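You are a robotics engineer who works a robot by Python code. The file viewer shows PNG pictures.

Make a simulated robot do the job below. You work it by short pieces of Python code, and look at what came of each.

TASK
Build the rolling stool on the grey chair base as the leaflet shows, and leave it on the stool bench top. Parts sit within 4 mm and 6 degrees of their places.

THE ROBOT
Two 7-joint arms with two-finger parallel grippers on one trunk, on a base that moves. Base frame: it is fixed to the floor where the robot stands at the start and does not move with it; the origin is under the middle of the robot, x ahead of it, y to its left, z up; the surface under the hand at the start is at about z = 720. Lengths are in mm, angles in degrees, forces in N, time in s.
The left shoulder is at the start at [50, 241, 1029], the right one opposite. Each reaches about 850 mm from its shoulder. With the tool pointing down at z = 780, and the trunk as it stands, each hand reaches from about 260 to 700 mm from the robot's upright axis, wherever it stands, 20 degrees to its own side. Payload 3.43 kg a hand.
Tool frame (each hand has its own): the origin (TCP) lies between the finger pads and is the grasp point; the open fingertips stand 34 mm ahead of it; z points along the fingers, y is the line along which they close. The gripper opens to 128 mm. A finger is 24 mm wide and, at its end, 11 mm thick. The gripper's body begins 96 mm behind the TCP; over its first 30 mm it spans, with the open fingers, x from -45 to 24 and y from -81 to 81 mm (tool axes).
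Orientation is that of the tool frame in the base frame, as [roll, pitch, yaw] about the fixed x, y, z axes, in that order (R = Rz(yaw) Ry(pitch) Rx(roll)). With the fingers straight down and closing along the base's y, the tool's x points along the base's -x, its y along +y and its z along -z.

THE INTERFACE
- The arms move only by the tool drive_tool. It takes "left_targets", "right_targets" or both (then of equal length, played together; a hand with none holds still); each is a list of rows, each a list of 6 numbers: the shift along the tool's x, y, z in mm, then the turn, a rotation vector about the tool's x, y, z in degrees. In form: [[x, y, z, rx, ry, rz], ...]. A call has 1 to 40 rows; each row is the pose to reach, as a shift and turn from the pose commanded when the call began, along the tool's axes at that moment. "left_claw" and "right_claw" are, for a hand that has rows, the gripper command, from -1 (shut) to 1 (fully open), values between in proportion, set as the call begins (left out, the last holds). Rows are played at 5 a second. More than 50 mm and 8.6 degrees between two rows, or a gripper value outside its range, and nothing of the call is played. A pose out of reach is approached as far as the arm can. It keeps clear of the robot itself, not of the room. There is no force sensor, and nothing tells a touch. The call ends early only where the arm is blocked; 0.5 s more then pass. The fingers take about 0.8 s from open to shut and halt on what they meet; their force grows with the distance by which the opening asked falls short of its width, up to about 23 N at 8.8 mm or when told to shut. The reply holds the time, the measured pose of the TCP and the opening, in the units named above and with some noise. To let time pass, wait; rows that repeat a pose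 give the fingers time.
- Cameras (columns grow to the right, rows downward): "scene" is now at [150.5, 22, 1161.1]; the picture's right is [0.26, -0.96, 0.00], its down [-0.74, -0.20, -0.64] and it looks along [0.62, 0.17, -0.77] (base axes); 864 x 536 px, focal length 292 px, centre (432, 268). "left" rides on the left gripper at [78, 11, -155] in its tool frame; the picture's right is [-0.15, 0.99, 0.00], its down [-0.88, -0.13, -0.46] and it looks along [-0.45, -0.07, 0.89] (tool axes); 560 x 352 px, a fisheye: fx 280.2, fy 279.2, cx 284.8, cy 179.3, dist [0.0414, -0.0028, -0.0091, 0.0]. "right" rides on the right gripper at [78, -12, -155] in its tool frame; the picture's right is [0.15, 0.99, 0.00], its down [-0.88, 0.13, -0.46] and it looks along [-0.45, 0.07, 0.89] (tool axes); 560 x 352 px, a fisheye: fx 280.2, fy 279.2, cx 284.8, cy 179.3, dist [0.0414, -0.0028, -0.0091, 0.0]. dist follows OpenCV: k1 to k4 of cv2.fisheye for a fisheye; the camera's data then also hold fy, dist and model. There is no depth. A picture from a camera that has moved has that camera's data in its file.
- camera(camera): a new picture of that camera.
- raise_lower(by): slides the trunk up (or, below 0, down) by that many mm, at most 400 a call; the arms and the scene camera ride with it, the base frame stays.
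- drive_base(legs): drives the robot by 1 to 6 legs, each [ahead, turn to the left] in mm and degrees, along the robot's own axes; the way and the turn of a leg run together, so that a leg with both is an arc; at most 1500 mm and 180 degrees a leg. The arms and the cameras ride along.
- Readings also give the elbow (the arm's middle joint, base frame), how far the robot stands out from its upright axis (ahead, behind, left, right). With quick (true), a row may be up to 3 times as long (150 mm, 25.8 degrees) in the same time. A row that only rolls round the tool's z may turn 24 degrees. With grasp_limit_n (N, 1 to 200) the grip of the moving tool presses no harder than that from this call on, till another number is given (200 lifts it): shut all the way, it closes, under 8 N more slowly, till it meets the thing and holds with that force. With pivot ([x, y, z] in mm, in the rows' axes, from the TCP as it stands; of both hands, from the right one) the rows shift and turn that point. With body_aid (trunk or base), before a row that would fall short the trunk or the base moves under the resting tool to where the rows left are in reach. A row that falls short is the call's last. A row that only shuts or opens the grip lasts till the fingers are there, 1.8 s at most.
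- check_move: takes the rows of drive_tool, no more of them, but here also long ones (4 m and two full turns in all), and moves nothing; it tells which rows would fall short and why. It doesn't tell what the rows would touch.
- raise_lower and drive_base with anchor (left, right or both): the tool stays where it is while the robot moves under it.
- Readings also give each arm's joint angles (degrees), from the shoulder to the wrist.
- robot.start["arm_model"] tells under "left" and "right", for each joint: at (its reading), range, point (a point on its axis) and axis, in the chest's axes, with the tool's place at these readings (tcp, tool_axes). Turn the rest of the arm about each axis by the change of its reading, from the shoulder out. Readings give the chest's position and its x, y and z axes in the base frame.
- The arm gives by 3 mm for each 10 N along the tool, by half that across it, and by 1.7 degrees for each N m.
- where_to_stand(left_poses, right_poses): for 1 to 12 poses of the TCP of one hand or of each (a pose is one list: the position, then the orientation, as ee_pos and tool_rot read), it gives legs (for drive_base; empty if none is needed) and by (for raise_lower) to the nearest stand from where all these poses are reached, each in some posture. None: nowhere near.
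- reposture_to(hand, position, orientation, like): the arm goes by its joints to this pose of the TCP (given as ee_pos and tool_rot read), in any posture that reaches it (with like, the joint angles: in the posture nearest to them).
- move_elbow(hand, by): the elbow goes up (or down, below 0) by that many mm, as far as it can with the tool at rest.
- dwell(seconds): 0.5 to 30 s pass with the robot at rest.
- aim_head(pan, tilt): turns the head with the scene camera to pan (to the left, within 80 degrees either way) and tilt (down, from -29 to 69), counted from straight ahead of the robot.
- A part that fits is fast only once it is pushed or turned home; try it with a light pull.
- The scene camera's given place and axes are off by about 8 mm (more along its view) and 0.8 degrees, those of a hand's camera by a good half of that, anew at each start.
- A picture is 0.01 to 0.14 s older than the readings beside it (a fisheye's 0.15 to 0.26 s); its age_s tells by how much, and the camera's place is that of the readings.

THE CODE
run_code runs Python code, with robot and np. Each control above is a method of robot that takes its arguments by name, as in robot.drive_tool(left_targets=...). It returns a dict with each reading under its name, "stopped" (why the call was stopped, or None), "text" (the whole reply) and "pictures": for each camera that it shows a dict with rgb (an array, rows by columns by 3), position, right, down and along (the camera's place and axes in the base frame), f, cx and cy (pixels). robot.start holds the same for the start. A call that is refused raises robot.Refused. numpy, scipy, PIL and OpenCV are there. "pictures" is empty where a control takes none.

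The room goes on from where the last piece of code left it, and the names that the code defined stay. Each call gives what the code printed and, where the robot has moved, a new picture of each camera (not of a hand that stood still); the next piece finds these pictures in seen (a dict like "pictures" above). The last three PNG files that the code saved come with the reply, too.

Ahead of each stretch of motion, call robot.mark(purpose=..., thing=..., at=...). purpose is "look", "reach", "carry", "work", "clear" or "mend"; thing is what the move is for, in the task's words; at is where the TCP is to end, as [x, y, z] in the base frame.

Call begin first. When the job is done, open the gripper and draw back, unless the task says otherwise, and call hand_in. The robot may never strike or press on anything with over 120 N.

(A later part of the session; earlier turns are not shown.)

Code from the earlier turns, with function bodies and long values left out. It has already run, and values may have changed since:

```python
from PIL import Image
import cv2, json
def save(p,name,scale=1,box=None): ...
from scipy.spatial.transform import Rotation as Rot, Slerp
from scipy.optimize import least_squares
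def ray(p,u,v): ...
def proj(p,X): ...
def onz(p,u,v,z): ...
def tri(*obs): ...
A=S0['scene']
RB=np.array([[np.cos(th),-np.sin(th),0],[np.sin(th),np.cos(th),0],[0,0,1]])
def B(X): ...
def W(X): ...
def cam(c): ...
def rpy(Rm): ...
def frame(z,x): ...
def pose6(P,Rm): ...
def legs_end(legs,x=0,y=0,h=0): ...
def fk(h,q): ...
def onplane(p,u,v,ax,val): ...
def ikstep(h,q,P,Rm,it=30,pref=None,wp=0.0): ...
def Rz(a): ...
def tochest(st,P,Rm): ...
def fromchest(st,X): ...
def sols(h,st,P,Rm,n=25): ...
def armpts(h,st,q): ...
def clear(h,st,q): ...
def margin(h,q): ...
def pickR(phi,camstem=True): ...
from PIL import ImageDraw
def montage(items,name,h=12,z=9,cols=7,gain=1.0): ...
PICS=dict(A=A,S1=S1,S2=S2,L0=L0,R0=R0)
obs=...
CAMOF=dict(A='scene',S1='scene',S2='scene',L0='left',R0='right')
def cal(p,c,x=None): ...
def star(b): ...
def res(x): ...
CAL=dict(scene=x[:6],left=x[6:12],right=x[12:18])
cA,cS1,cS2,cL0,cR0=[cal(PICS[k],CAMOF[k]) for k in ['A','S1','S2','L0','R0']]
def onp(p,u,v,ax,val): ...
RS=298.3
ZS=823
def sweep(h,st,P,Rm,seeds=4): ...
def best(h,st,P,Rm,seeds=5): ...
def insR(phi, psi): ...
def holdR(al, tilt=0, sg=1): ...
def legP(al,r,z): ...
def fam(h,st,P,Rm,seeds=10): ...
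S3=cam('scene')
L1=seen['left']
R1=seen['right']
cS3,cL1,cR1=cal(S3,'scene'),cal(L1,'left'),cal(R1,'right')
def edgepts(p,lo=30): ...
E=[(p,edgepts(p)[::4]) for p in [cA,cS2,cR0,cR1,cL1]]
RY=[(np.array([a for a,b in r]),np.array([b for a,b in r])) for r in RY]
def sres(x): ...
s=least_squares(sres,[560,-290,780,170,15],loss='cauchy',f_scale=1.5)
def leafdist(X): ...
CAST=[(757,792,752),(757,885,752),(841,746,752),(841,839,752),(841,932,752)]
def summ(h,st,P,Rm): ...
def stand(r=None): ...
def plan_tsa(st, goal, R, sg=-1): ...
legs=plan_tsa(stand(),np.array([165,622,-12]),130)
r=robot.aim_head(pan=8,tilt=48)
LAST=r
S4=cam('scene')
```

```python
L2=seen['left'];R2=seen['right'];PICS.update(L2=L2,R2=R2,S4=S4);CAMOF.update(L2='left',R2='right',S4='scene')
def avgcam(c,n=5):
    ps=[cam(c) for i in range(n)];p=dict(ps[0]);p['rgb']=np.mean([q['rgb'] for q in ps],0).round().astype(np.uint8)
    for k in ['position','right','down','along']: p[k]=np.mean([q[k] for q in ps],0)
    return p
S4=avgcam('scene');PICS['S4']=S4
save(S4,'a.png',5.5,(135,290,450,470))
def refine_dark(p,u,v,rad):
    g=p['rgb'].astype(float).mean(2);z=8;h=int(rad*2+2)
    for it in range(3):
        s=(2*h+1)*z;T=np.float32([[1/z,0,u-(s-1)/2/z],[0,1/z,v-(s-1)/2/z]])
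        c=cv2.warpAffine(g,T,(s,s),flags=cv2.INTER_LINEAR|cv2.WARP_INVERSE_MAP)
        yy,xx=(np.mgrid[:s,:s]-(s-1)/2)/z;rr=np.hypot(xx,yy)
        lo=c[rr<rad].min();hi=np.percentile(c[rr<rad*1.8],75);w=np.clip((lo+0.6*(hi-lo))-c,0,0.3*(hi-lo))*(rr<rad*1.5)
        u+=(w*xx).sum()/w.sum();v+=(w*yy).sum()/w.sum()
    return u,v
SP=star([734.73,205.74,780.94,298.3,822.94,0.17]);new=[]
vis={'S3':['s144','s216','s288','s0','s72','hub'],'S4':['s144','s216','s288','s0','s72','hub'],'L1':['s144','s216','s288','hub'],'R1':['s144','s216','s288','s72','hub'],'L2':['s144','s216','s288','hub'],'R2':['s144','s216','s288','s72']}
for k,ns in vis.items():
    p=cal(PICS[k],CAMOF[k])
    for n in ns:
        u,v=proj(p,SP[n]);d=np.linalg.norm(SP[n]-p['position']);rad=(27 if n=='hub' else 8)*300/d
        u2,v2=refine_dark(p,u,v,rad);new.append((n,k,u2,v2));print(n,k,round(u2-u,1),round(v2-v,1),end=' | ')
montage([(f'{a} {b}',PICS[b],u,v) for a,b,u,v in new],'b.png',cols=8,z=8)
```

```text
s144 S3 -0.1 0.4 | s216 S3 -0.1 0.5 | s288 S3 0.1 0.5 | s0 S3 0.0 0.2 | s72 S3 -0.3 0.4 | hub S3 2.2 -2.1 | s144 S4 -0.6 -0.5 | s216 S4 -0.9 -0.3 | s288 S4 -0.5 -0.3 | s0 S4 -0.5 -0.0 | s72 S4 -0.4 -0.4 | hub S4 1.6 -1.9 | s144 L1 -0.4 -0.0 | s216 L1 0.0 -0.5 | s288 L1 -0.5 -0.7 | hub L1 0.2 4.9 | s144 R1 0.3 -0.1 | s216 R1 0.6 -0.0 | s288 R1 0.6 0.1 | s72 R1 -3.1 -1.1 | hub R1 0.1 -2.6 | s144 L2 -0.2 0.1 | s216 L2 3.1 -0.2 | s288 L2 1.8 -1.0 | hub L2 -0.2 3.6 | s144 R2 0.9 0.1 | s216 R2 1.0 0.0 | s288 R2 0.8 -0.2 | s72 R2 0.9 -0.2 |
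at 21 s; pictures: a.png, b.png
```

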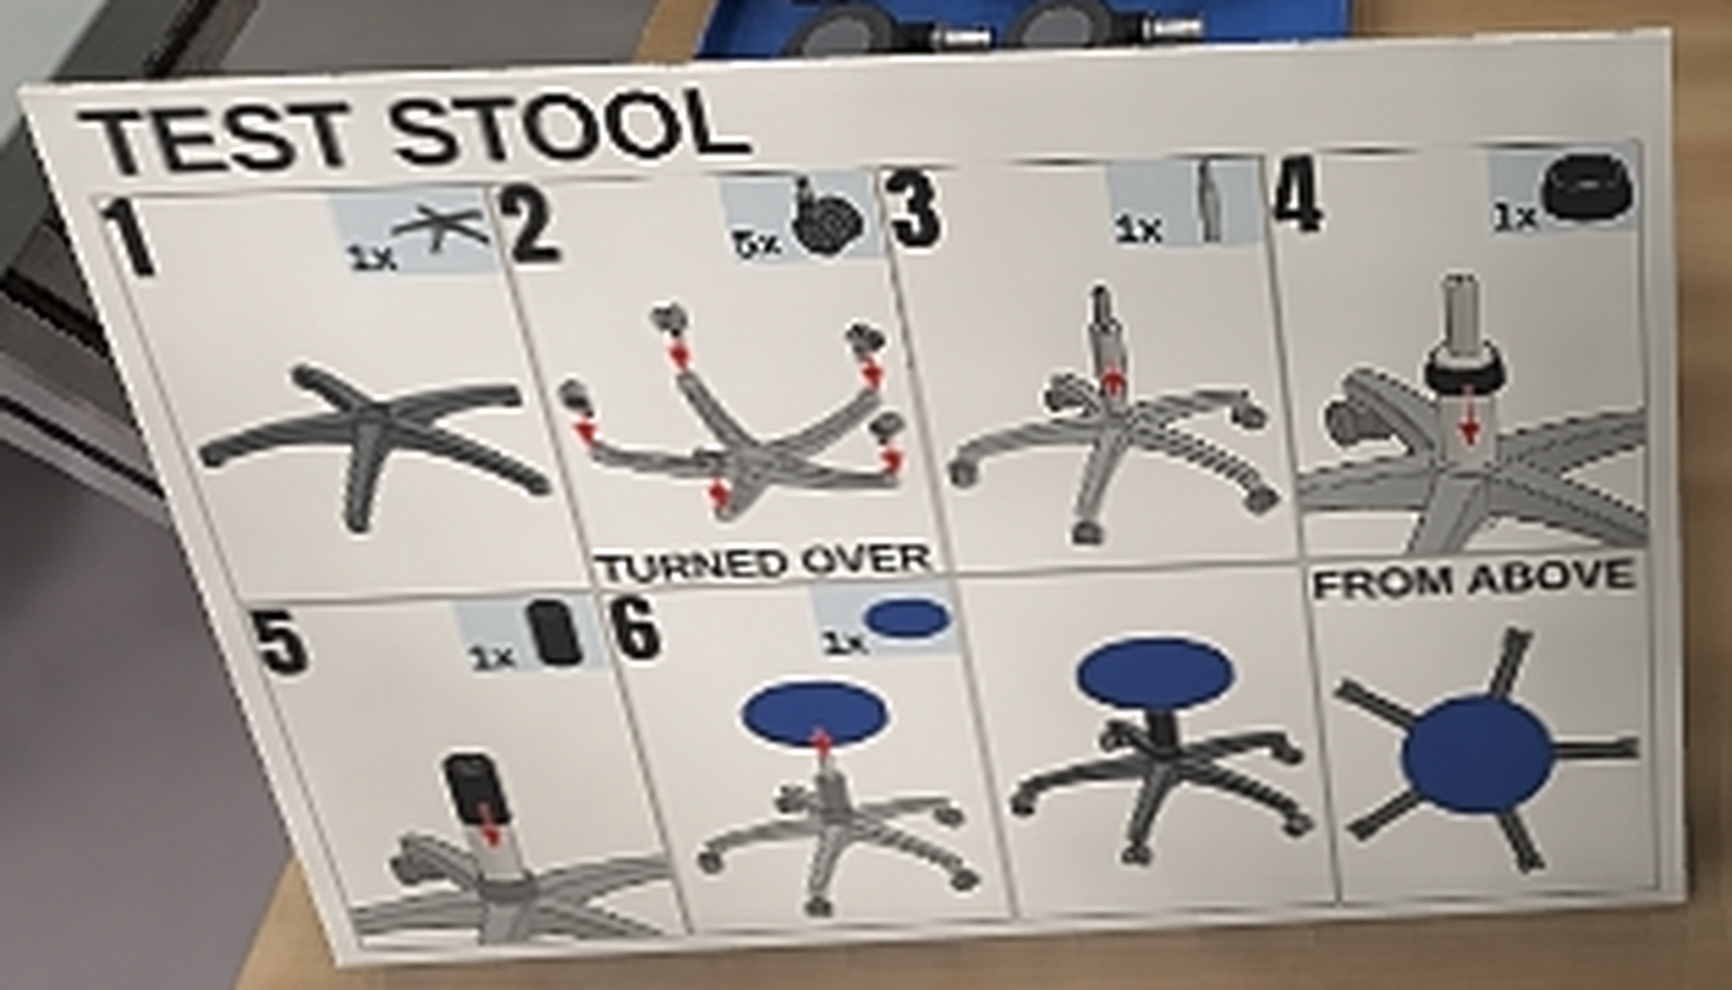

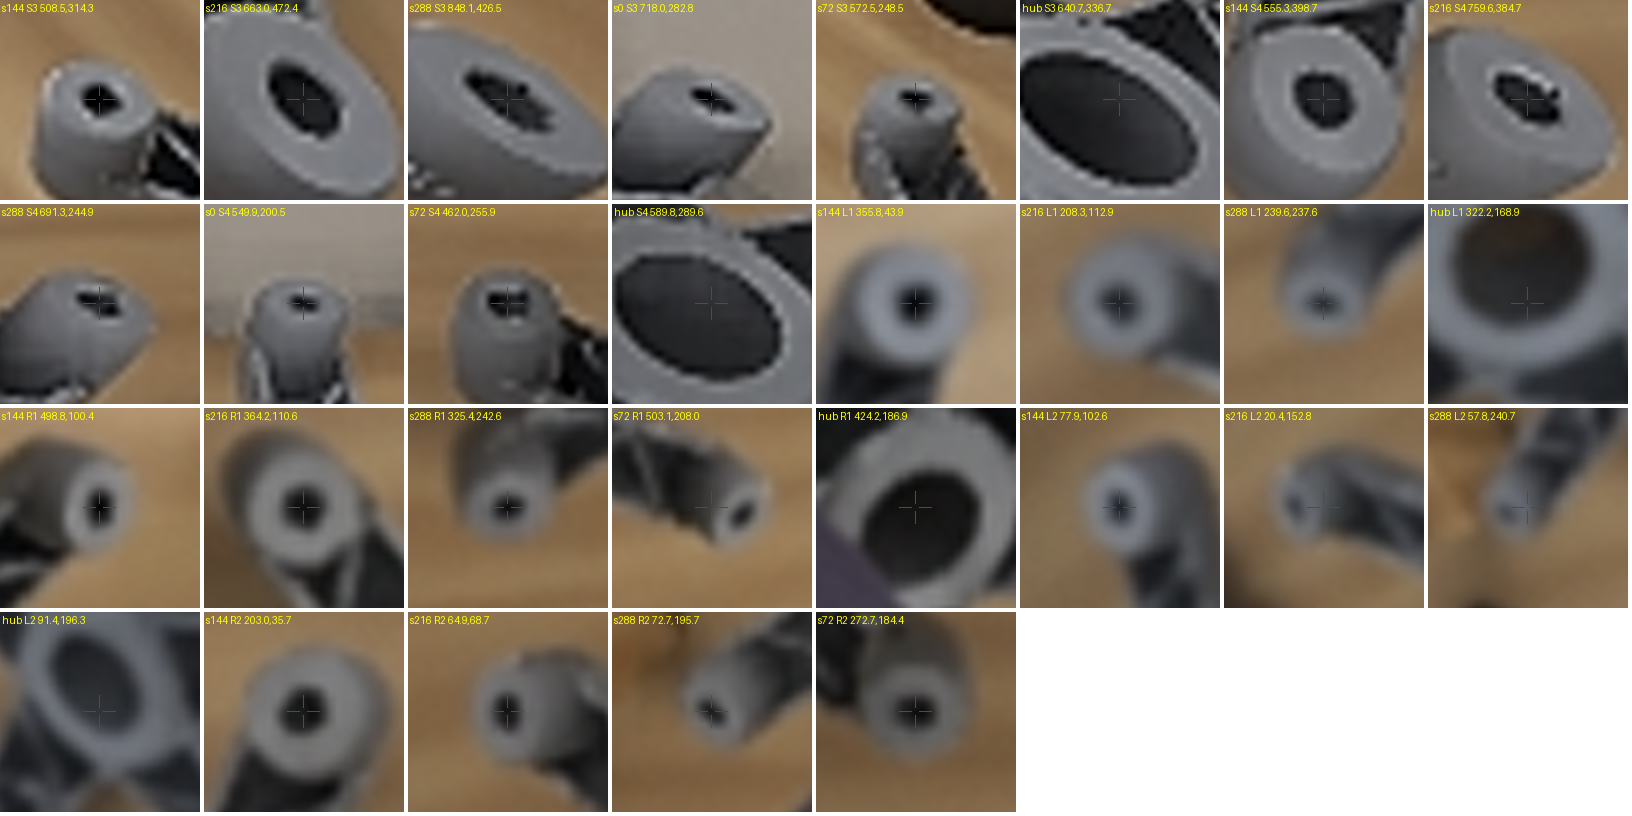

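```python
obs+=[o for o in new if o[0]!='hub' and (o[0],o[1]) not in [('s72','R1'),('s216','L2'),('s288','L2')]]
obs+=[('s72','R1',505.9,208.8),('s216','L2',17.0,152.6),('hub','S4',588.2,291.4),('hub','S3',639.1,338.9),('hub','L1',321.3,163.4),('hub','R1',424.8,189.6),('hub','L2',90.9,193.0)]
CP={'c1':(759,795,777),'c2':(759,888,777),'c3':(842,750,777),'c4':(843,843,777),'c5':(842,935,777)}
it=[]
for n,P in CP.items():
    for k in ['A','S4','L1','L2','R2']:
        u,v=proj(cal(PICS[k],CAMOF[k]),P);it.append((f'{n} {k}',PICS[k],u,v))
montage(it,'a.png',h=18,z=7,cols=5,gain=1.6)
```

```text
at 21 s; pictures: a.png
```

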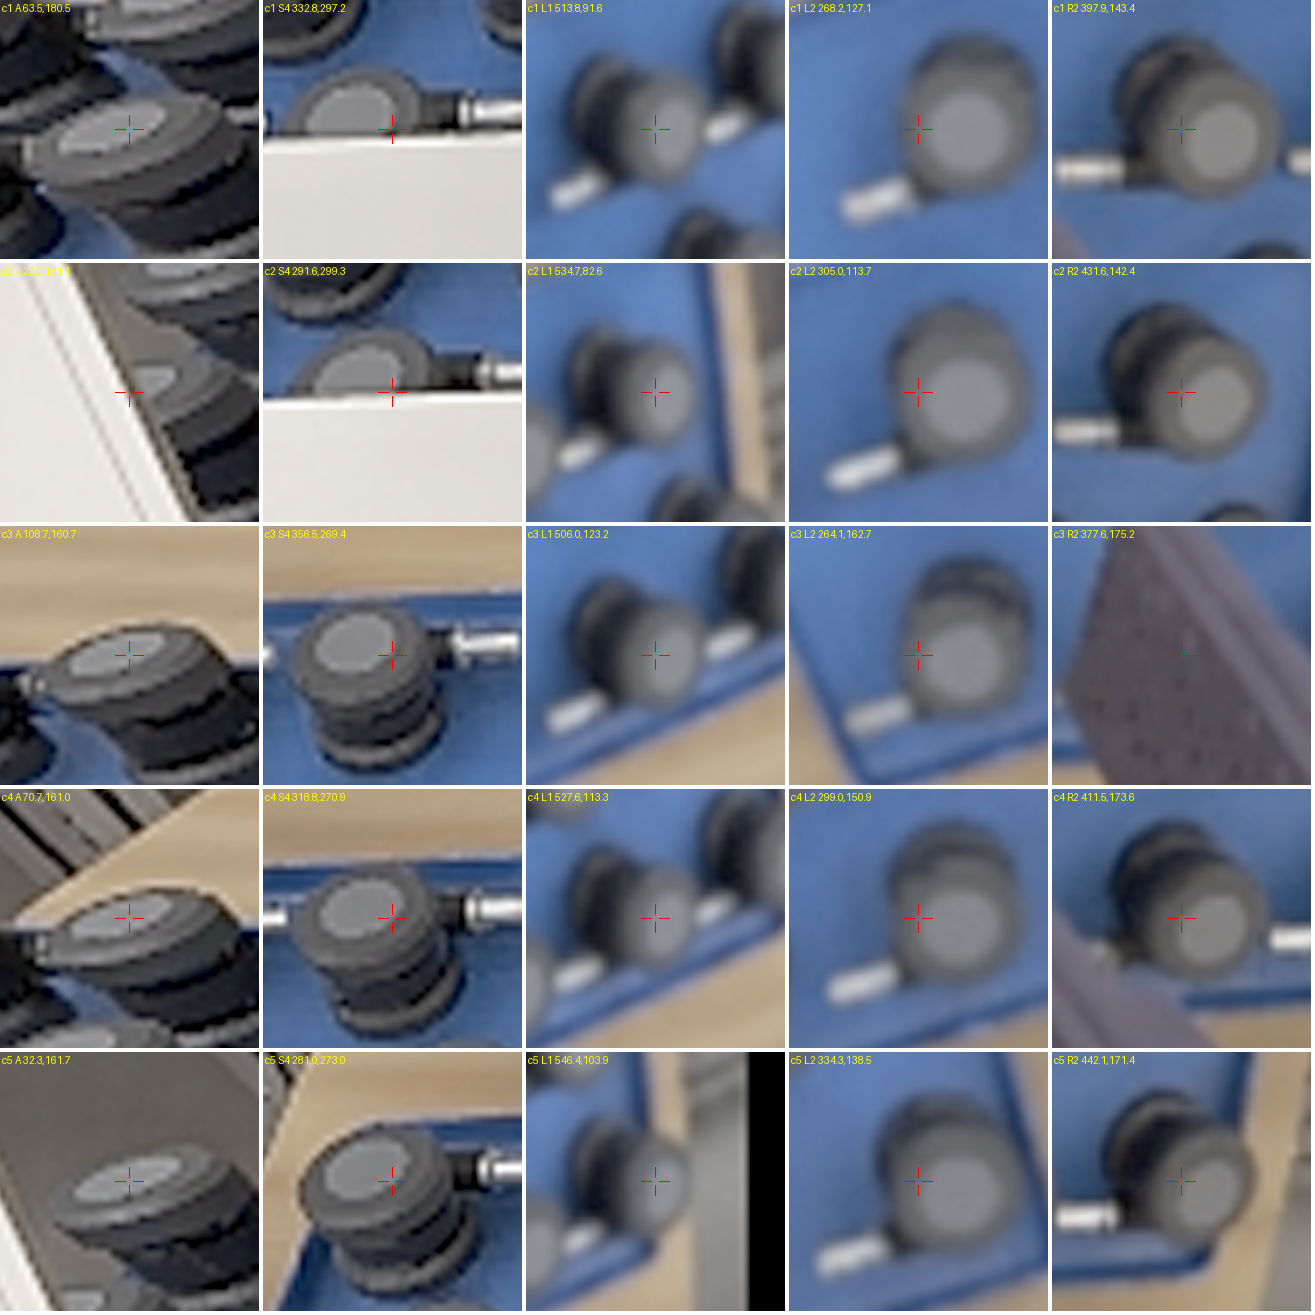

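```python
obs+=[('c1','A',61.1,180.4),('c1','L1',516.5,91.7),('c1','L2',275.2,127.7),('c1','R2',404.2,144.7),
('c2','L1',537,82.7),('c2','L2',311.9,114.6),('c2','R2',437,143.7),
('c3','A',107,160.4),('c3','S4',351.9,267.5),('c3','L1',508.4,123.5),('c3','L2',270.7,163.4),
('c4','A',69,160.9),('c4','S4',314.1,269.5),('c4','L1',529.9,113.4),('c4','L2',305.6,151.5),('c4','R2',416.2,175),
('c5','A',31.2,161.6),('c5','S4',277.4,271.4),('c5','L2',340.6,139.2),('c5','R2',446,172.7),
('t1','L2',258.1,138.4),('t1','R2',380.3,149.1),('t1','L1',499.5,101.6),('t1','S4',351.3,294.8),
('lfTR','S3',503,206),('lfTR','S1',388.6,164.7),('lfTR','S4',438.7,295.3),('lfTR','L2',112,126.5),('lfTL','S4',138.5,305.5),('lfTL','S3',428,155.5),('lfTL','R2',533.5,102),
('cov','S4',410.7,200),('cov','S3',591.5,211),('cov','R2',324,257.5),('pin','A',545.7,20.7),('pin','S4',862.5,166)]
def BA(obs):
    names=sorted(set(a for a,*_ in obs)-set(SP));pk=sorted(set(b for a,b,*_ in obs))
    cp={k:cal(PICS[k],CAMOF[k]) for k in pk}
    X0=[tri(*[(cp[b],u,v) for a,b,u,v in obs if a==n])[0] for n in names]
    x0=np.r_[CAL['scene'],CAL['left'],CAL['right'],734.7,205.7,781,298.3,823,0.17,np.ravel(X0),np.zeros(6*len(pk))];m=24+3*len(names)
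    def res(x):
        C=dict(scene=x[:6],left=x[6:12],right=x[12:18]);P=star(x[18:24]);P.update(zip(names,x[24:m].reshape(-1,3)));J=x[m:].reshape(-1,6)
        cp={k:cal(PICS[k],CAMOF[k],C[CAMOF[k]]+J[i]) for i,k in enumerate(pk)}
        r=[(proj(cp[b],P[a])-[u,v])/0.3 for a,b,u,v in obs]
        return np.r_[np.ravel(r),x[:3]/[6,6,9],x[3:6]/.5,x[6:9]/3,x[9:12]/.3,x[12:15]/3,x[15:18]/.3,(J/[.4,.4,.4,.05,.05,.05]).ravel()]
    s=least_squares(res,x0,loss='soft_l1',f_scale=2);x=s.x
    return dict(scene=x[:6],left=x[6:12],right=x[12:18]),x[18:24],dict(zip(names,x[24:m].reshape(-1,3))),s
CAL,bs,PT,s=BA(obs)
np.set_printoptions(precision=2);print(CAL,bs);np.set_printoptions(precision=1)
for k,v in PT.items(): print(k,v)
e=s.fun[:2*len(obs)].reshape(-1,2)*.3;print(np.sqrt((e**2).mean()),[(o[0],o[1],r) for o,r in zip(obs,e) if np.abs(r).max()>.8])
print(np.sqrt(np.diag(np.linalg.inv(s.jac.T@s.jac)))[:24])
```

```text
{'scene': array([  9.41, -10.64,  12.23,   0.02,  -0.29,  -0.1 ]), 'left': array([-3.55,  5.65,  1.  , -0.06, -0.27,  0.26]), 'right': array([ 3.95, -0.11,  1.58, -0.27,  0.3 ,  0.16])} [735.54 204.76 781.91 298.38 823.51   0.13]
c1 [767.1 809.9 773.6]
c2 [766.4 902.6 775.1]
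c3 [852.  763.3 773.6]
c4 [852.1 857.  773.4]
c5 [851.1 948.3 773.4]
cFR [ 358.4 -614.4  717.9]
cov [1058.2  608.5  825.7]
foot [638.4 564.9 723.1]
lfTL [603.7 983.9 985.3]
lfTR [595.  565.8 985.5]
pin [ 798.2 -236.1 1045.1]
t1 [784.2 756.9 751.8]
0.2503041882599164 [('t1', 'S4', array([ 1.4, -0.5]))]
[0.8 1.2 1.3 0.  0.  0.  1.  1.6 1.4 0.1 0.1 0.1 1.  1.4 1.4 0.1 0.1 0.1 0.8 0.8 1.7 0.3 1.7 0. ]
at 21 s; pictures: none, as the robot has not moved
```

```python
HUB=bs[:2].copy();RS=bs[3];ZS=bs[4]
def leafdist(X):
    X=np.atleast_2d(X);a=np.array([448,720.]);b=np.array([604,986.]);c=np.array([625,720.])
    def sd(p,a,b):
        t=np.clip(((p-a)@(b-a))/((b-a)@(b-a)),0,1);return np.linalg.norm(p-a-t[:,None]*(b-a),axis=1)
    p=X[:,[0,2]];d=np.minimum(sd(p,a,b),sd(p,b,c))
    ins=(p[:,1]<720+(p[:,0]-448)*266/156)&(p[:,0]<612);d[ins]=0
    dv=np.maximum(0,np.maximum(564-X[:,1],X[:,1]-990));return np.hypot(d,dv)
def gripP(c,phi): 
    Rm=pickR(phi);return np.r_[c[:2],749]-16*Rm[:,2]
st=(203,615,-11.75,159)
np.set_printoptions(precision=0)
for n in ['c1','c2','c3','c4','c5']:
    for phi in [20]:
        ss=[q for q in sweep('left',st,gripP(PT[n],phi),pickR(phi),8) if q[5]<0 and q[2]<0]
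        ss.sort(key=lambda q:q[2]);print(n,phi,[(round(q[2]),round(q[3]),round(clear('left',st,q))) for q in ss[::max(1,len(ss)//7)]])
P=np.array([790,860,1080.]);fam('left',st,P,pickR(20))
np.set_printoptions(precision=1)
```

```text
c1 20 [(-142, 74, 55), (-123, 74, 48), (-102, 74, 30), (-80, 74, 8), (-58, 74, -16), (-36, 74, -39), (-17, 74, -55)]
c2 20 [(-141, 68, 54), (-128, 68, 47), (-114, 68, 39), (-99, 68, 30), (-84, 68, 21), (-69, 68, 12), (-54, 68, 1), (-39, 68, -13), (-25, 68, -30), (-12, 68, -46)]
c3 20 [(-144, 40, 82), (-125, 40, 68), (-105, 40, 51), (-83, 40, 28), (-62, 40, 6), (-40, 40, -15), (-19, 40, -31)]
c4 20 []
c5 20 []
    [  76.   52.  -43.   74.   89. -111.  123.] el [ 544. 1031. 1153.] clr 120 m 4
    [107.  59. -95.  74. 114. -92. 119.] el [ 519. 1056. 1239.] clr 169 m 23
    [ 130.   53. -133.   74.  133.  -80.  111.] el [ 507. 1043. 1303.] clr 169 m 14
    [ 128.   -5.  129.   74. -122.  -87.   51.] el [ 546.  777. 1368.] clr 169 m 18
    [ 84.  56. -58.  74. -83. 105. -57.] el [ 536. 1044. 1180.] clr 150 m 10
    [-66. 122.  74.  74. -62.  89. -63.] el [ 516. 1055. 1256.] clr 169 m 0
    [ 130.   53. -134.   74.  -47.   80.  -69.] el [ 507. 1042. 1305.] clr 169 m 13
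    [-37. 143.  13.  74. -18.  70. -85.] el [ 502.  988. 1374.] clr 169 m 4
at 21 s; pictures: none, as the robot has not moved
```

```python
st0=stand();out=set()
for d in [640,660,680,700]:
  for lat in [0,150,300,-100]:
    c=np.array([st0[0],st0[1],0])+Rz(st0[2])@[d,-lat,0]
    if lat: c[0]=(np.array([st0[0],st0[1],0])+Rz(st0[2])@[d,0,0])[0]
    Pl=c+Rz(st0[2])@[0,240,900];Pr=c+Rz(st0[2])@[0,-240,900];Rm=Rz(st0[2])@frame((0,0,-1),(-1,0,0))
    r=robot.where_to_stand(left_poses=[pose6(Pl,Rm)],right_poses=[pose6(Pr,Rm)])
    if r['legs'] is not None:
        x,y,h=legs_end(r['legs'],*st0[:3]);out.add((round(h),round(x),round(y),r['by']))
print(sorted(out))
```

```text
[(-12, 191, 312, -100.0), (-12, 194, 694, -100.0)]
at 21 s; pictures: scene
```

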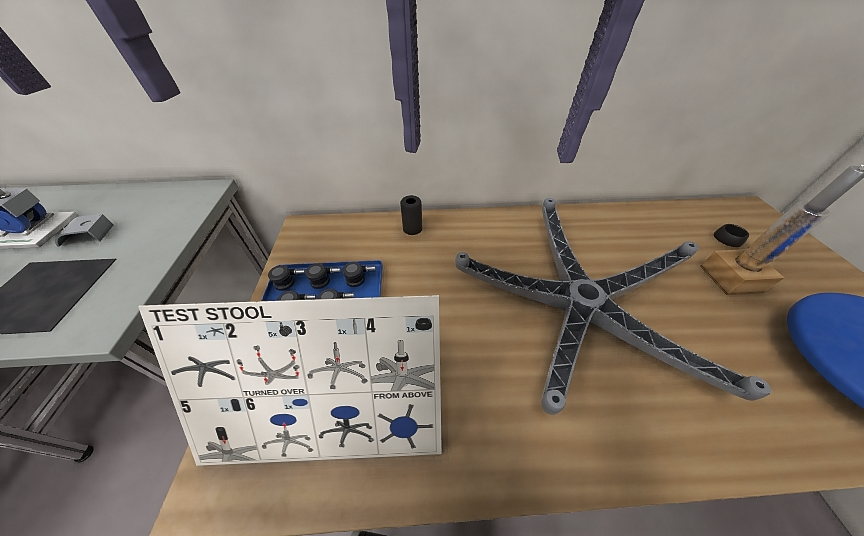

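```python
st=stand();P=np.array([765,860,1075.])
p,R=tochest(st,P,pickR(20));qL,e,a=ikstep('left',[125,53,-130,74,130,-80,112],p,R);print(qL,e,a)
q0=np.array(LAST['left_joint angles'])
Xr,rr=armpts('right',st,np.array(LAST['right_joint angles']))
for t in np.linspace(0,1,11):
    q=q0+(qL-q0)*t;p,R,pts,ax=fk('left',q);X,r_=armpts('left',st,q)
    print(round(t,1),fromchest(st,p),fromchest(st,pts[3]),round(clear('left',st,q)),round((np.linalg.norm(X[:,None]-Xr[None],axis=2)-r_[:,None]-rr[None]).min()))
```

```text
[ 127.6   53.9 -129.5   74.7  130.6  -80.4  113. ] 0.0019954907864078897 0.000639328756954949
0.0 [ 665.8  879.2 1263.9] [ 411.6 1013.7 1412.1] 240 167
0.1 [ 654.8  976.4 1268.3] [ 359.9 1062.9 1394.5] 242 280
0.2 [ 637.8 1050.1 1241. ] [ 321.5 1103.3 1356.8] 220 343
0.3 [ 629.3 1089.4 1189.9] [ 302.9 1132.1 1307. ] 184 343
0.4 [ 636.7 1090.4 1130.8] [ 306.3 1148.2 1255.4] 135 343
0.5 [ 657.8 1057.7 1079.6] [ 329.9 1151.5 1212.3] 84 343
0.6 [ 684.8 1003.  1046.2] [ 367.8 1143.4 1186.4] 62 343
0.7 [ 709.7  941.7 1031.9] [ 411.3 1126.3 1182.8] 78 343
0.8 [ 729.5  889.6 1033.2] [ 451.  1103.1 1202.5] 96 308
0.9 [ 746.7  859.7 1046.8] [ 477.7 1076.8 1242.5] 116 258
1.0 [ 765.  860. 1075.] [ 484.7 1049.8 1296.7] 145 226
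at 21 s; pictures: none, as the robot has not moved
```

```python
def Wl(P): return [float(a) for a in W(P)]
def tool(h,r=None):
    r=r or LAST;return B(r[h+'_ee_pos']),RB.T@Rot.from_euler('xyz',r[h+'_tool_rot'],degrees=True).as_matrix()
def show(r=None):
    r=r or LAST;st=stand(r)
    print('t',r['clock'],'stop',r['stopped'],'st',np.array(st),[l for l in r['text'].split('\n')[16:] if l])
    for h in ['left','right']:
        P,Rm=tool(h,r);q=np.array(r[h+'_joint angles']);print(' ',h,P,'z',np.round(Rm[:,2],3).tolist(),'w',r[h+'_grip_width'],'q',q,'el',B(r[h+'_elbow']),'clr',round(clear(h,st,q)))
P=np.array([765,865,1105.]);p,R=tochest(stand(),P,pickR(20));qL,e,a=ikstep('left',qL,p,R)
robot.mark(purpose="reach",thing="caster",at=Wl(gripP(PT['c1'],20)))
p6=pose6(P,pickR(20))
LAST=robot.reposture_to(hand='left',position=p6[:3],orientation=p6[3:],like=[float(a) for a in qL]);show()
L3=avgcam('left',3);save(L3,'a.png',3)
```

```text
t 26.7 stop None st [178.6 620.5 -11.7 161. ] ['head pan, tilt: [8.1, 48.0]']
  left [ 765.8  865.4 1105.2] z [-0.003, -0.342, -0.94] w 127.8 q [ 126.1   54.5 -122.4   71.4  127.7  -86.7  114. ] el [ 489.  1050.2 1297.9] clr 161
  right [ 606.6  522.7 1226.1] z [0.002, -0.0, -1.0] w 127.8 q [ 115.     5.3  -73.7   67.1  107.7 -115.7   69.5] el [ 449.1  306.  1325.8] clr 198
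at 27 s; pictures: scene, left, a.png
```

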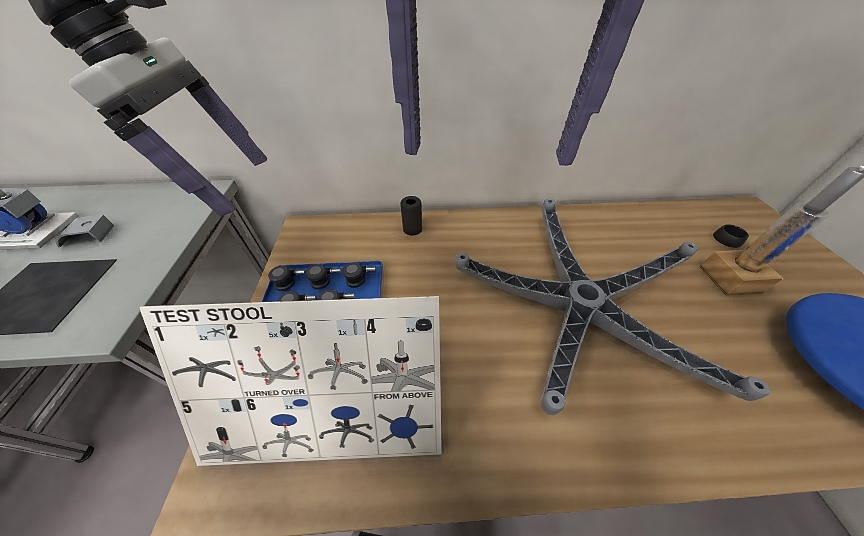

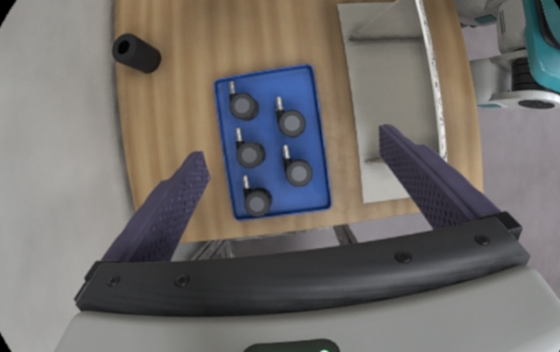

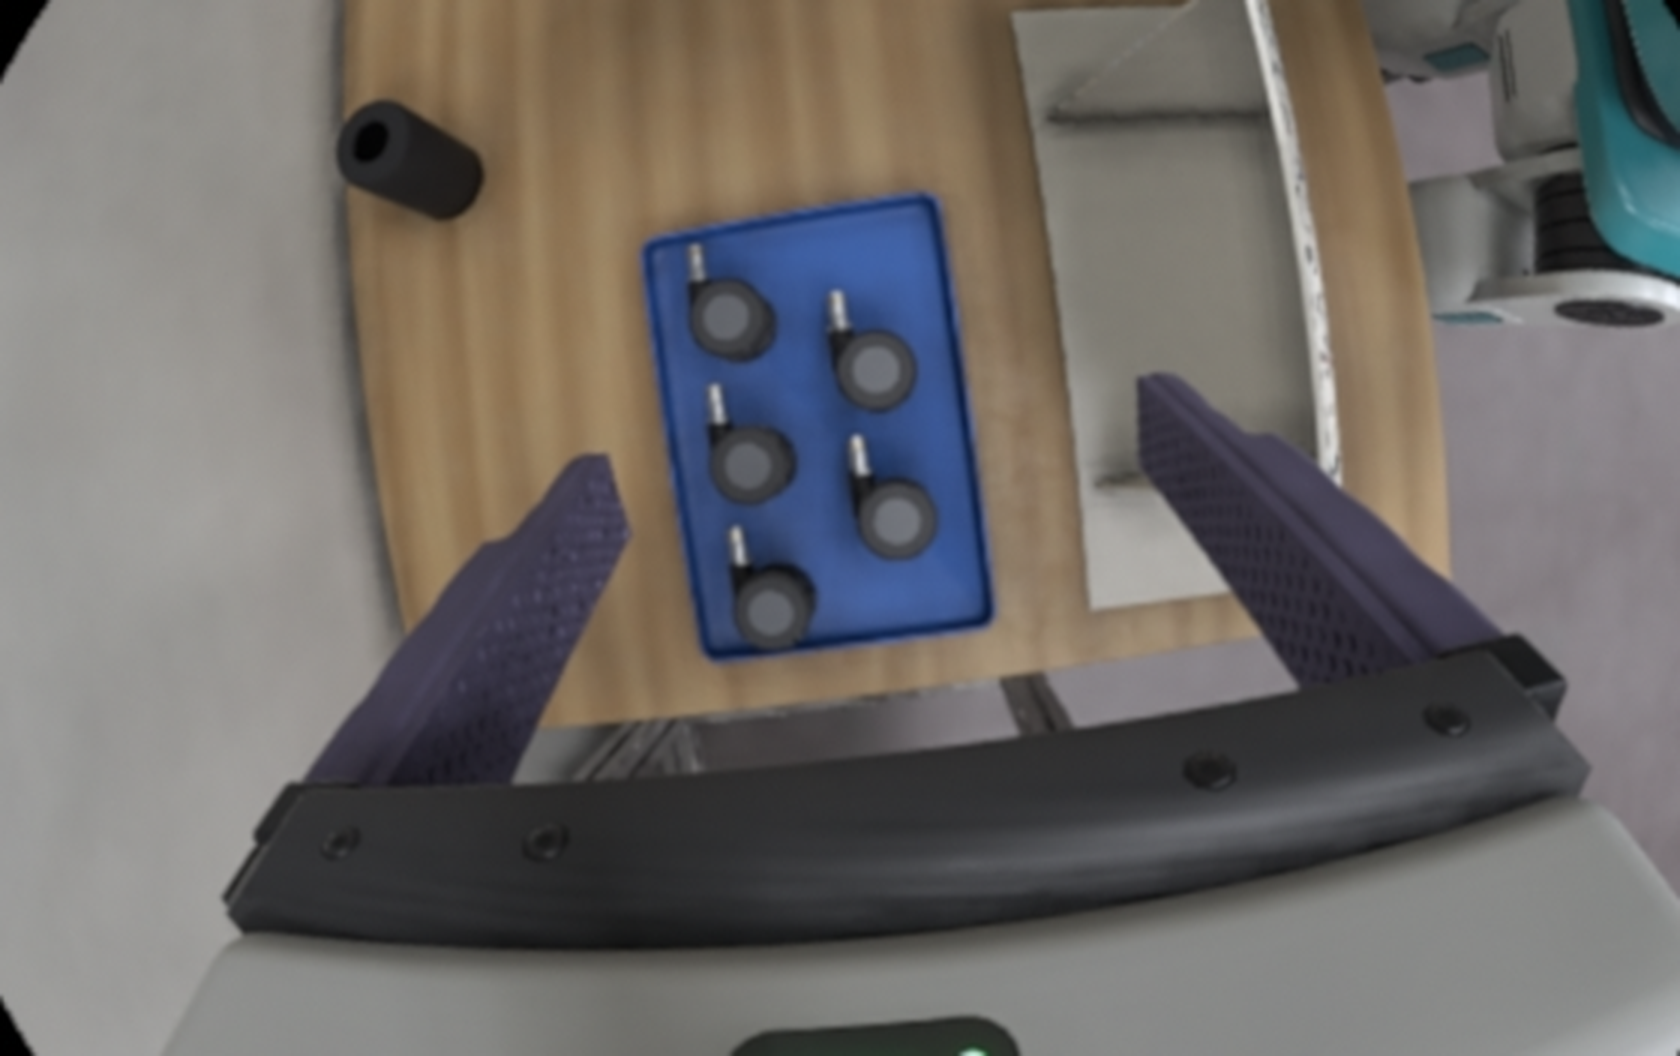

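```python
PICS['L3']=L3;CAMOF['L3']='left';cL3=cal(L3,'left')
for n,uv in dict(c1=(875,370),c2=(897,520),c3=(726,318),c4=(747,466),c5=(770,610)).items():
    u,v=(uv[0]+.5)/3-.5,(uv[1]+.5)/3-.5;obs.append((n,'L3',u,v));print(n,onz(cL3,u,v,773.6),PT[n])
for uv in [(836,292),(839,330),(855,436),(695,244),(714,385),(735,528)]: print('stem',onz(cL3,uv[0]/3-.33,uv[1]/3-.33,750))
for uv in [(645,243),(935,197),(991,622),(710,660)]: print('tray',onz(cL3,uv[0]/3-.33,uv[1]/3-.33,732))
for vv in [740,770,800]: print('hip',onp(cL3,536,104,1,vv),'thigh',onp(cL3,490,98,1,vv),onp(cL3,478,107,1,vv))
print('teal',[onp(cL3,527,65,1,vv) for vv in (680,720)])
print('edge',onz(cL3,473,80,720))
```

```text
c1 [768.4 813.  773.6] [767.1 809.9 773.6]
c2 [768.3 904.3 773.6] [766.4 902.6 775.1]
c3 [853.  767.3 773.6] [852.  763.3 773.6]
c4 [853.6 858.9 773.6] [852.1 857.  773.4]
c5 [853.7 949.  773.6] [851.1 948.3 773.4]
stem [785.9 758.6 750. ]
stem [787.5 782.9 750. ]
stem [787.3 850.6 750. ]
stem [870.8 711.6 750. ]
stem [871.3 804.7 750. ]
stem [872.1 897.5 750. ]
tray [908.7 699.1 732. ]
tray [713.8 701.6 732. ]
tray [716.4 985.2 732. ]
tray [908.7 986.7 732. ]
hip [-1266.3   740.   -586.8] thigh [-192.   740.    92.3] [-595.2  740.  -573.2]
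hip [-718.6  770.   -82.4] thigh [ 65.1 770.  413. ] [-229.   770.   -72.5]
hip [-170.8  800.   421.9] thigh [322.2 800.  733.6] [137.2 800.  428.2]
teal [array([ -9.7, 680. , 557.7]), array([170. , 720. , 726.2])]
edge [353.1 756.1 720. ]
at 27 s; pictures: none, as the robot has not moved
```

```python
from scipy.ndimage import gaussian_filter1d
CMD={}
def sync(hs=('left','right')):
    for h in hs: CMD[h]=tool(h)
def dense(start,wps,vmax,wmax,smooth):
    # wps: (P,R[,speed factor]); returns poses at 0.05-row spacing
    Ps=[start[0]];Rs=[start[1]];T=[0]
    for w in wps:
        P=np.array(w[0],float);Rm=w[1] if w[1] is not None else Rs[-1];f=w[2] if len(w)>2 else 1
        d=max(np.linalg.norm(P-Ps[-1])/vmax,np.degrees(Rot.from_matrix(Rs[-1].T@Rm).magnitude())/wmax,0.02)/f
        Ps.append(P);Rs.append(Rm);T.append(T[-1]+d)
    T=np.array(T);pad=2.2*smooth;t=np.clip(np.arange(-pad,T[-1]+pad+.05,.05),0,T[-1])
    P=np.stack([np.interp(t,T,np.array(Ps)[:,i]) for i in range(3)],1);Q=Slerp(T,Rot.from_matrix(np.array(Rs)))(t).as_quat()
    for i in range(1,len(Q)):
        if Q[i]@Q[i-1]<0: Q[i]*=-1
    if smooth>0:
        P=gaussian_filter1d(P,smooth/.05,axis=0,mode='nearest',truncate=2.2);Q=gaussian_filter1d(Q,smooth/.05,axis=0,mode='nearest',truncate=2.2)
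    return P,Q
def plan(left=None,right=None,vmax=40,wmax=7,smooth=0.5,n=None):
    D={h:dense(CMD[h],w,vmax,wmax,smooth) for h,w in (('left',left),('right',right)) if w}
    n=n or int(np.ceil(max(len(d[0]) for d in D.values())*.05));out={}
    for h,(P,Q) in D.items():
        idx=np.round(np.arange(1,n+1)/n*(len(P)-1)).astype(int);out[h]=[(P[i],Rot.from_quat(Q[i]).as_matrix()) for i in idx]
    return out
def rows(h,poses):
    P0,R0=CMD[h];o=[];prev=None
    for P,Rm in poses:
        rv=Rot.from_matrix(R0.T@Rm).as_rotvec(degrees=True)
        o.append([float(a) for a in np.r_[R0.T@(P-P0),rv]])
    return o
def sim(pl,q0=None,st=None):
    st=st or stand();res={}
    for h,ps in pl.items():
        q=np.array(LAST[h+'_joint angles'] if q0 is None else q0[h]);cl=[];mg=[];er=0;Xs=[]
        for P,Rm in ps:
            p,R=tochest(st,P,Rm);q,e,a=ikstep(h,q,p,R);cl.append(clear(h,st,q));mg.append(margin(h,q));er=max(er,e,a);Xs.append(armpts(h,st,q))
        print(' sim',h,len(ps),'rows; clr',round(min(cl)),'margin',round(min(mg)),'err',round(er,1),'q',q);res[h]=q
    return res
def check(pl):
    print(' check:',robot.check_move(**{h+'_targets':rows(h,p) for h,p in pl.items()})['text'])
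def claw(w): return float(np.clip(w/64-1,-1,1))
def run(pl,lw=None,rw=None,quiet=False,**kw):
    global LAST
    a={h+'_targets':rows(h,p) for h,p in pl.items()}
    if lw is not None: a['left_claw']=claw(lw)
    if rw is not None: a['right_claw']=claw(rw)
    LAST=robot.drive_tool(**a,**kw)
    extra=[l for l in LAST['text'].split('\n')[17:] if l]
    for h,p in pl.items(): CMD[h]=p[-1]
    if not quiet or LAST['stopped'] or extra:
        show()
        for h in pl: print('  err',h,tool(h)[0]-CMD[h][0],np.round(Rot.from_matrix(tool(h)[1]@CMD[h][1].T).as_rotvec(degrees=True),2))
    if LAST['stopped'] or extra: raise RuntimeError('move ended early: '+str(LAST['stopped'])+str(extra))
    return LAST
def show(r=None):
    r=r or LAST;st=stand(r)
    print('t',r['clock'],'stop',r['stopped'],'st',np.array(st),[l for l in r['text'].split('\n')[17:] if l])
    for h in ['left','right']:
        P,Rm=tool(h,r);q=np.array(r[h+'_joint angles']);print(' ',h,P,'w',r[h+'_grip_width'],'q',q.round().astype(int),'el',B(r[h+'_elbow']).round(),'clr',round(clear(h,st,q)))
def still(h,n=1): return [CMD[h]]*n
robot.mark(purpose="reach",thing="caster",at=Wl(gripP(PT['c1'],20)))
LAST=robot.drive_base(legs=[[30,0]]);show();sync()
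CAL,bs,PT,s=BA(obs);print(CAL,bs,PT)
```

```text
t 29.4 stop stopped in leg 1: the robot was blocked (the scanner: something stands in the base's way); the commanded pose is now the measured one st [194.7 618.7 -12.  160.9] ["stopped in leg 1: the robot was blocked (the scanner: something stands in the base's way); the commanded pose is now the measured one"]
  left [ 780.6  861.8 1105.7] w 127.8 q [ 126   55 -122   72  128  -87  114] el [ 499. 1043. 1293.] clr 175
  right [ 622.6  520.2 1225.8] w 127.8 q [ 115    5  -74   67  108 -116   70] el [ 464.  302. 1327.] clr 199
{'scene': array([ 8.6, -9.8, 13.4,  0. , -0.3, -0.1]), 'left': array([-2.4,  4.7,  1.8, -0.1, -0.3,  0.3]), 'right': array([ 4.8, -0.9,  2.8, -0.3,  0.3,  0.2])} [735.7 205.7 780.3 298.5 821.9   0.1] {'c1': array([767.3, 811.6, 771.5]), 'c2': array([766.7, 903.6, 773.4]), 'c3': array([852.4, 765.2, 771.3]), 'c4': array([852.4, 858.2, 771.6]), 'c5': array([851.6, 949.1, 771.8]), 'cFR': array([ 358.3, -613.6,  716.6]), 'cov': array([1058.5,  609.5,  824. ]), 'foot': array([638.6, 566.2, 721.3]), 'lfTL': array([603.7, 984.9, 983.8]), 'lfTR': array([595. , 566.8, 984. ]), 'pin': array([ 798.3, -235.3, 1043.6]), 't1': array([784.4, 758.1, 750. ])}
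at 29 s; pictures: scene, right, left
```

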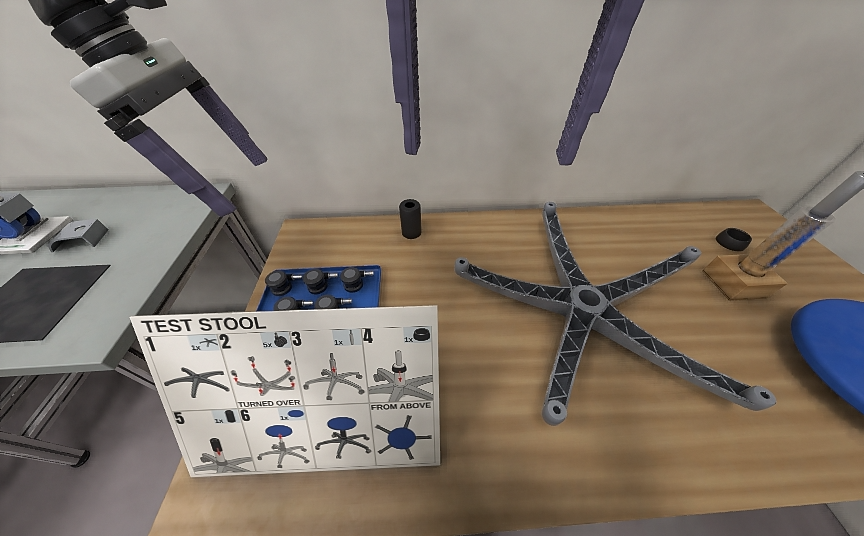

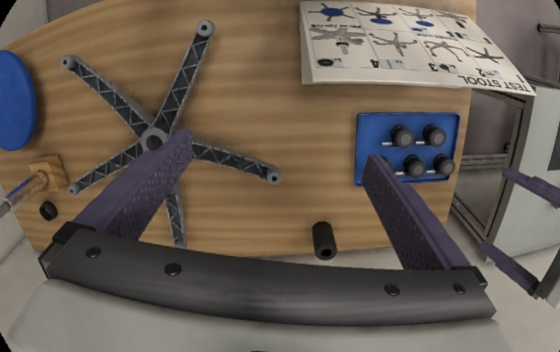

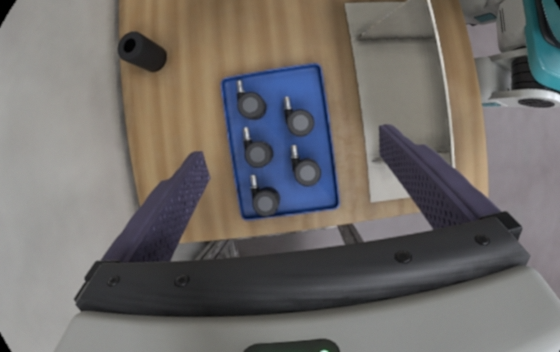

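```python
HUB=bs[:2].copy();RS=bs[3];ZS=bs[4]
def rect(p,O,e1,e2,r1,r2,sc=4,grid=20,gain=1.3):
    a=np.arange(r1[0],r1[1],1/sc);b=np.arange(r2[1],r2[0],-1/sc);aa,bb=np.meshgrid(a,b)
    X=np.array(O,float)+aa[...,None]*np.array(e1)+bb[...,None]*np.array(e2);uv=proj(p,X.reshape(-1,3)).reshape(*aa.shape,2).astype(np.float32)
    c=cv2.remap(p['rgb'],uv[...,0],uv[...,1],cv2.INTER_CUBIC);c=(255*(c/255.)**(1/gain)).astype(np.uint8)
    im=Image.fromarray(c);d=ImageDraw.Draw(im,'RGBA')
    if grid:
        for g in np.arange(np.ceil(r1[0]/grid)*grid,r1[1],grid): x=(g-r1[0])*sc;d.line([x,0,x,im.height],fill=(255,0,0,70));d.text((x+2,0),'%d'%g,fill=(255,255,0))
        for g in np.arange(np.ceil(r2[0]/grid)*grid,r2[1],grid): y=(r2[1]-g)*sc;d.line([0,y,im.width,y],fill=(255,0,0,70));d.text((0,y+1),'%d'%g,fill=(255,255,0))
    return im
def stack(ims,name,horiz=False):
    if horiz:
        M=Image.new('RGB',(sum(i.width+4 for i in ims),max(i.height for i in ims)));x=0
        for i in ims: M.paste(i,(x,0));x+=i.width+4
    else:
        M=Image.new('RGB',(max(i.width for i in ims),sum(i.height+4 for i in ims)));y=0
        for i in ims: M.paste(i,(0,y));y+=i.height+4
    M.save(name)
def er(al): return np.array([np.cos(np.radians(al)),np.sin(np.radians(al)),0])
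ims=[]
for k,al in [('S1',144),('S1',288),('S4',216)]:
    p=cal(PICS[k],'scene');e=er(al);t=er(al+90);sg=np.sign((p['position']-np.r_[HUB,0])@t)
    # near wall, half width 24 at r=40 to 15 at r=280
    ims.append(rect(p,np.r_[HUB,0]+sg*t*25.5,e-sg*t*0.0375,(0,0,1),(0,330),(715,835)))
p=cal(PICS['L0'],'left');ims.append(rect(p,np.r_[HUB,770],er(144)+[0,0,0.135],er(234),(0,330),(-40,40)))
stack(ims,'a.png')
```

```text
at 29 s; pictures: a.png
```

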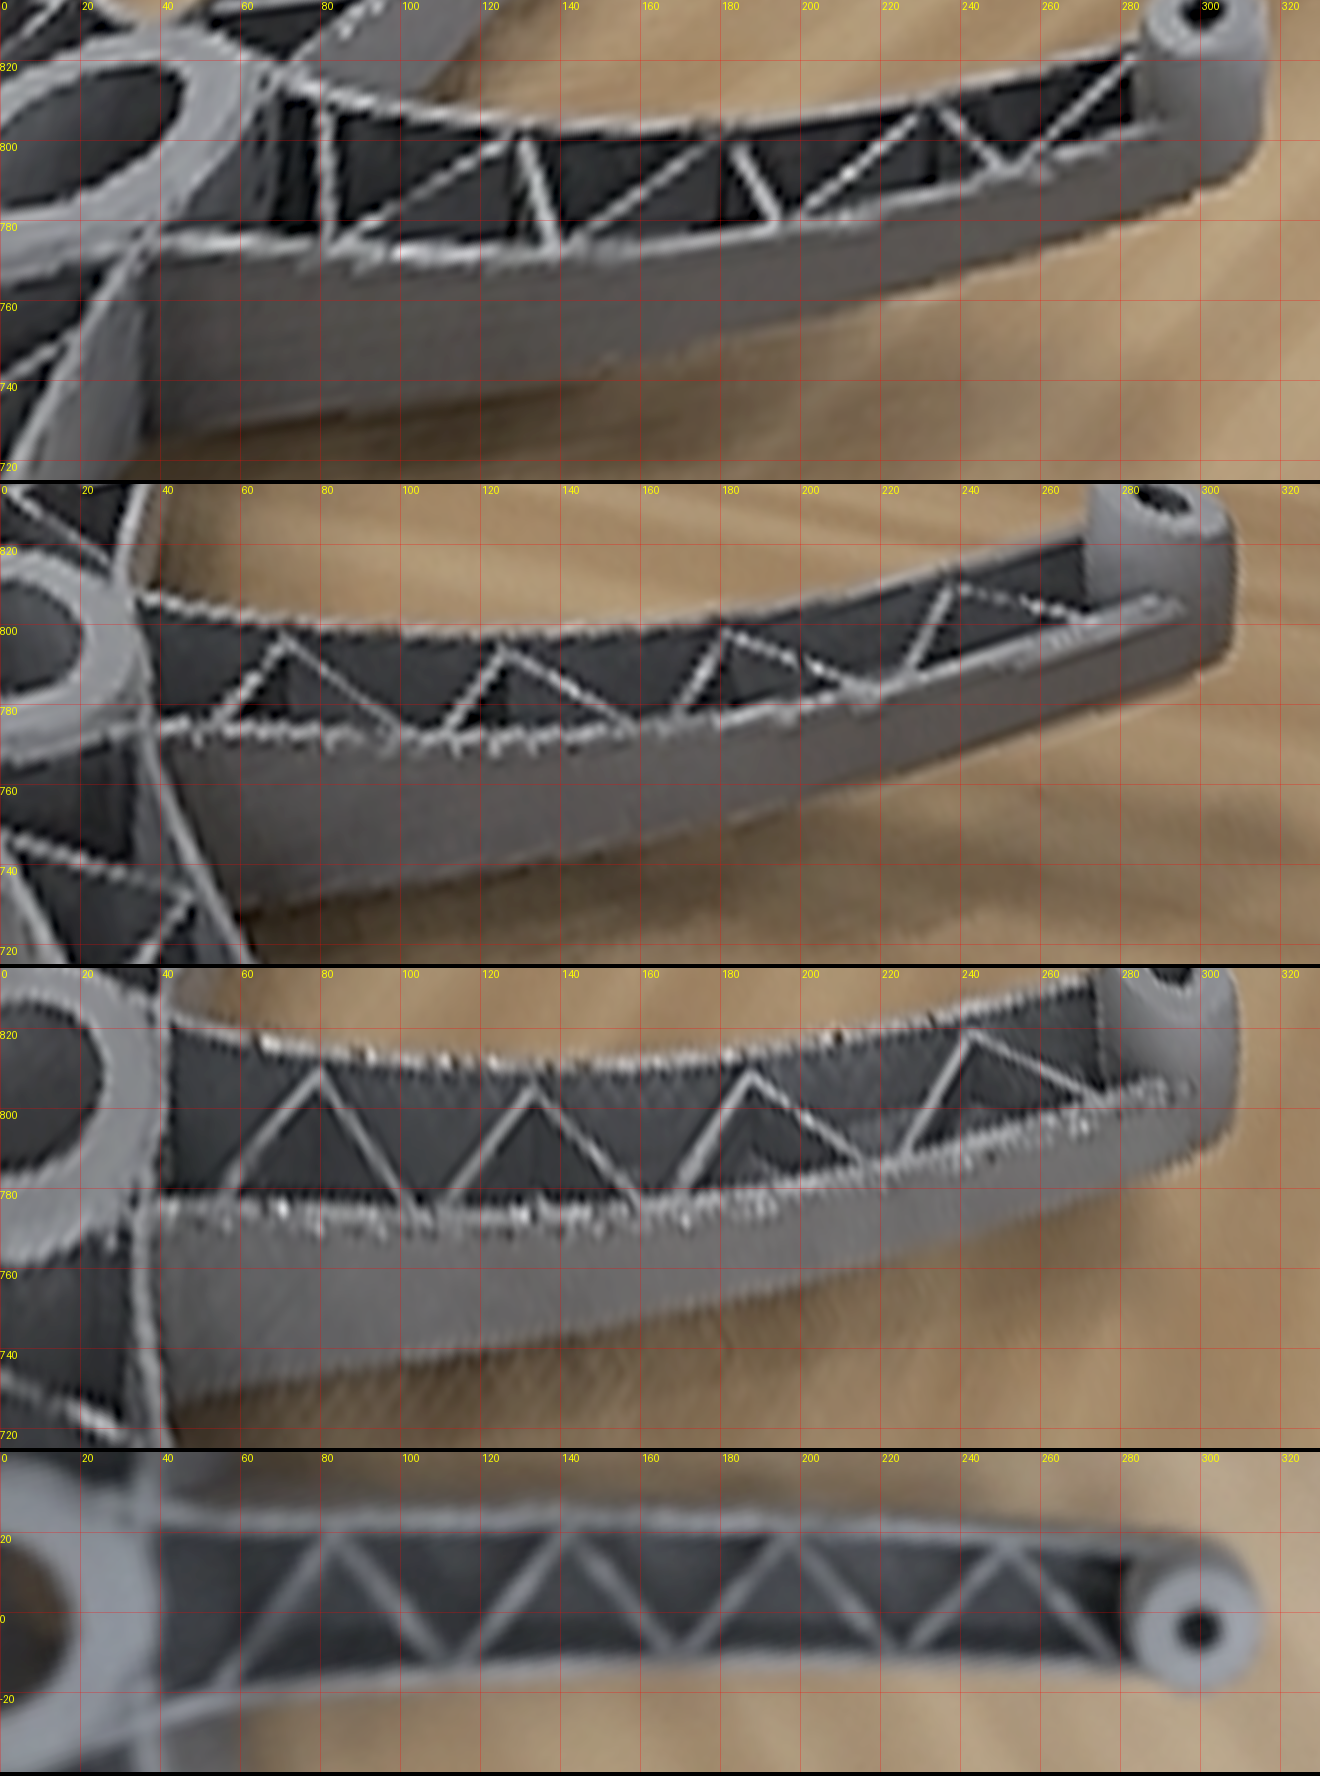

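```python
ZC=748.0
def gripP(c,phi=20,gam=0):
    Rm=Rz(gam)@pickR(phi);return np.r_[c[:2],ZC]-16*Rm[:,2],Rm
def holdP(hub,al,r=231,z=788): return np.r_[hub,z]+r*er(al)
TIL=25
Pg,Rg=gripP(PT['c1']);Ph=holdP(HUB,144.1);Rh=holdR(144.1,TIL,1)
pl=plan(left=[(Pg-110*Rg[:,2],Rg)],right=[(Ph-80*Rh[:,2]+[0,0,20],Rh)])
qq=sim(pl);check(pl)
st=stand()
for hub,al in [((715,208),75),((735,206),80)]:
  for ps in [-75,-90,-105]:
    ss=[q for q in sweep('left',st,np.r_[hub,880]+RS*er(al),insR(20,ps),8) if q[2]<-60];ss.sort(key=lambda q:(q[5]>0,q[2]))
    print(hub,al,ps,[(round(q[2]),round(q[4]),round(q[5]),round(q[6]),round(clear('left',st,q))) for q in ss[::max(1,len(ss)//6)]])
```

```text
sim left 13 rows; clr 63 margin 20 err 0.1 q [ 101.7   57.5 -127.4   80.1  122.9  -55.9  109.3]
 sim right 13 rows; clr 117 margin 0 err 0.1 q [  52.9   33.6  -47.8   82.3   79.7 -114.9   64.8]
 check: every row is in reach
(715, 208) 75 -75 [(-143, -103, -33, -156, 44), (-115, -145, -19, -134, 25), (-82, 141, -19, -80, -19), (-139, 73, 31, 25, 43), (-113, 31, 18, 49, 23), (-94, -14, 17, 82, -1), (-70, -58, 24, 111, -38)]
(715, 208) 75 -90 [(-147, -128, -50, -132, 65), (-135, -142, -47, -127, 58), (-124, -156, -44, -120, 49), (-92, 163, -43, -101, 11), (-80, 149, -45, -94, -5), (-68, 135, -48, -89, -21)]
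(715, 208) 75 -105 []
(735, 206) 80 -75 [(-144, -101, -33, -158, 42), (-115, -142, -18, -137, 23), (-79, 135, -20, -76, -26), (-131, 64, 26, 27, 36), (-108, 21, 16, 55, 15), (-90, -24, 17, 89, -9), (-64, -67, 27, 116, -49)]
(735, 206) 80 -90 [(-147, -127, -50, -133, 65), (-124, -156, -43, -122, 49), (-76, 143, -45, -92, -13), (-139, 43, 47, 50, 60), (-117, 14, 42, 63, 41), (-95, -14, 42, 78, 14), (-72, -42, 46, 90, -19)]
(735, 206) 80 -105 [(-89, 159, -77, -109, 15), (-75, 145, -78, -107, 12), (-61, 131, -79, -106, 8), (-135, 26, 77, 65, 26), (-122, 12, 77, 67, 24), (-108, -2, 76, 69, 20), (-94, -16, 77, 71, 17), (-80, -30, 78, 72, 13), (-66, -44, 79, 74, 9)]
at 29 s; pictures: scene
```

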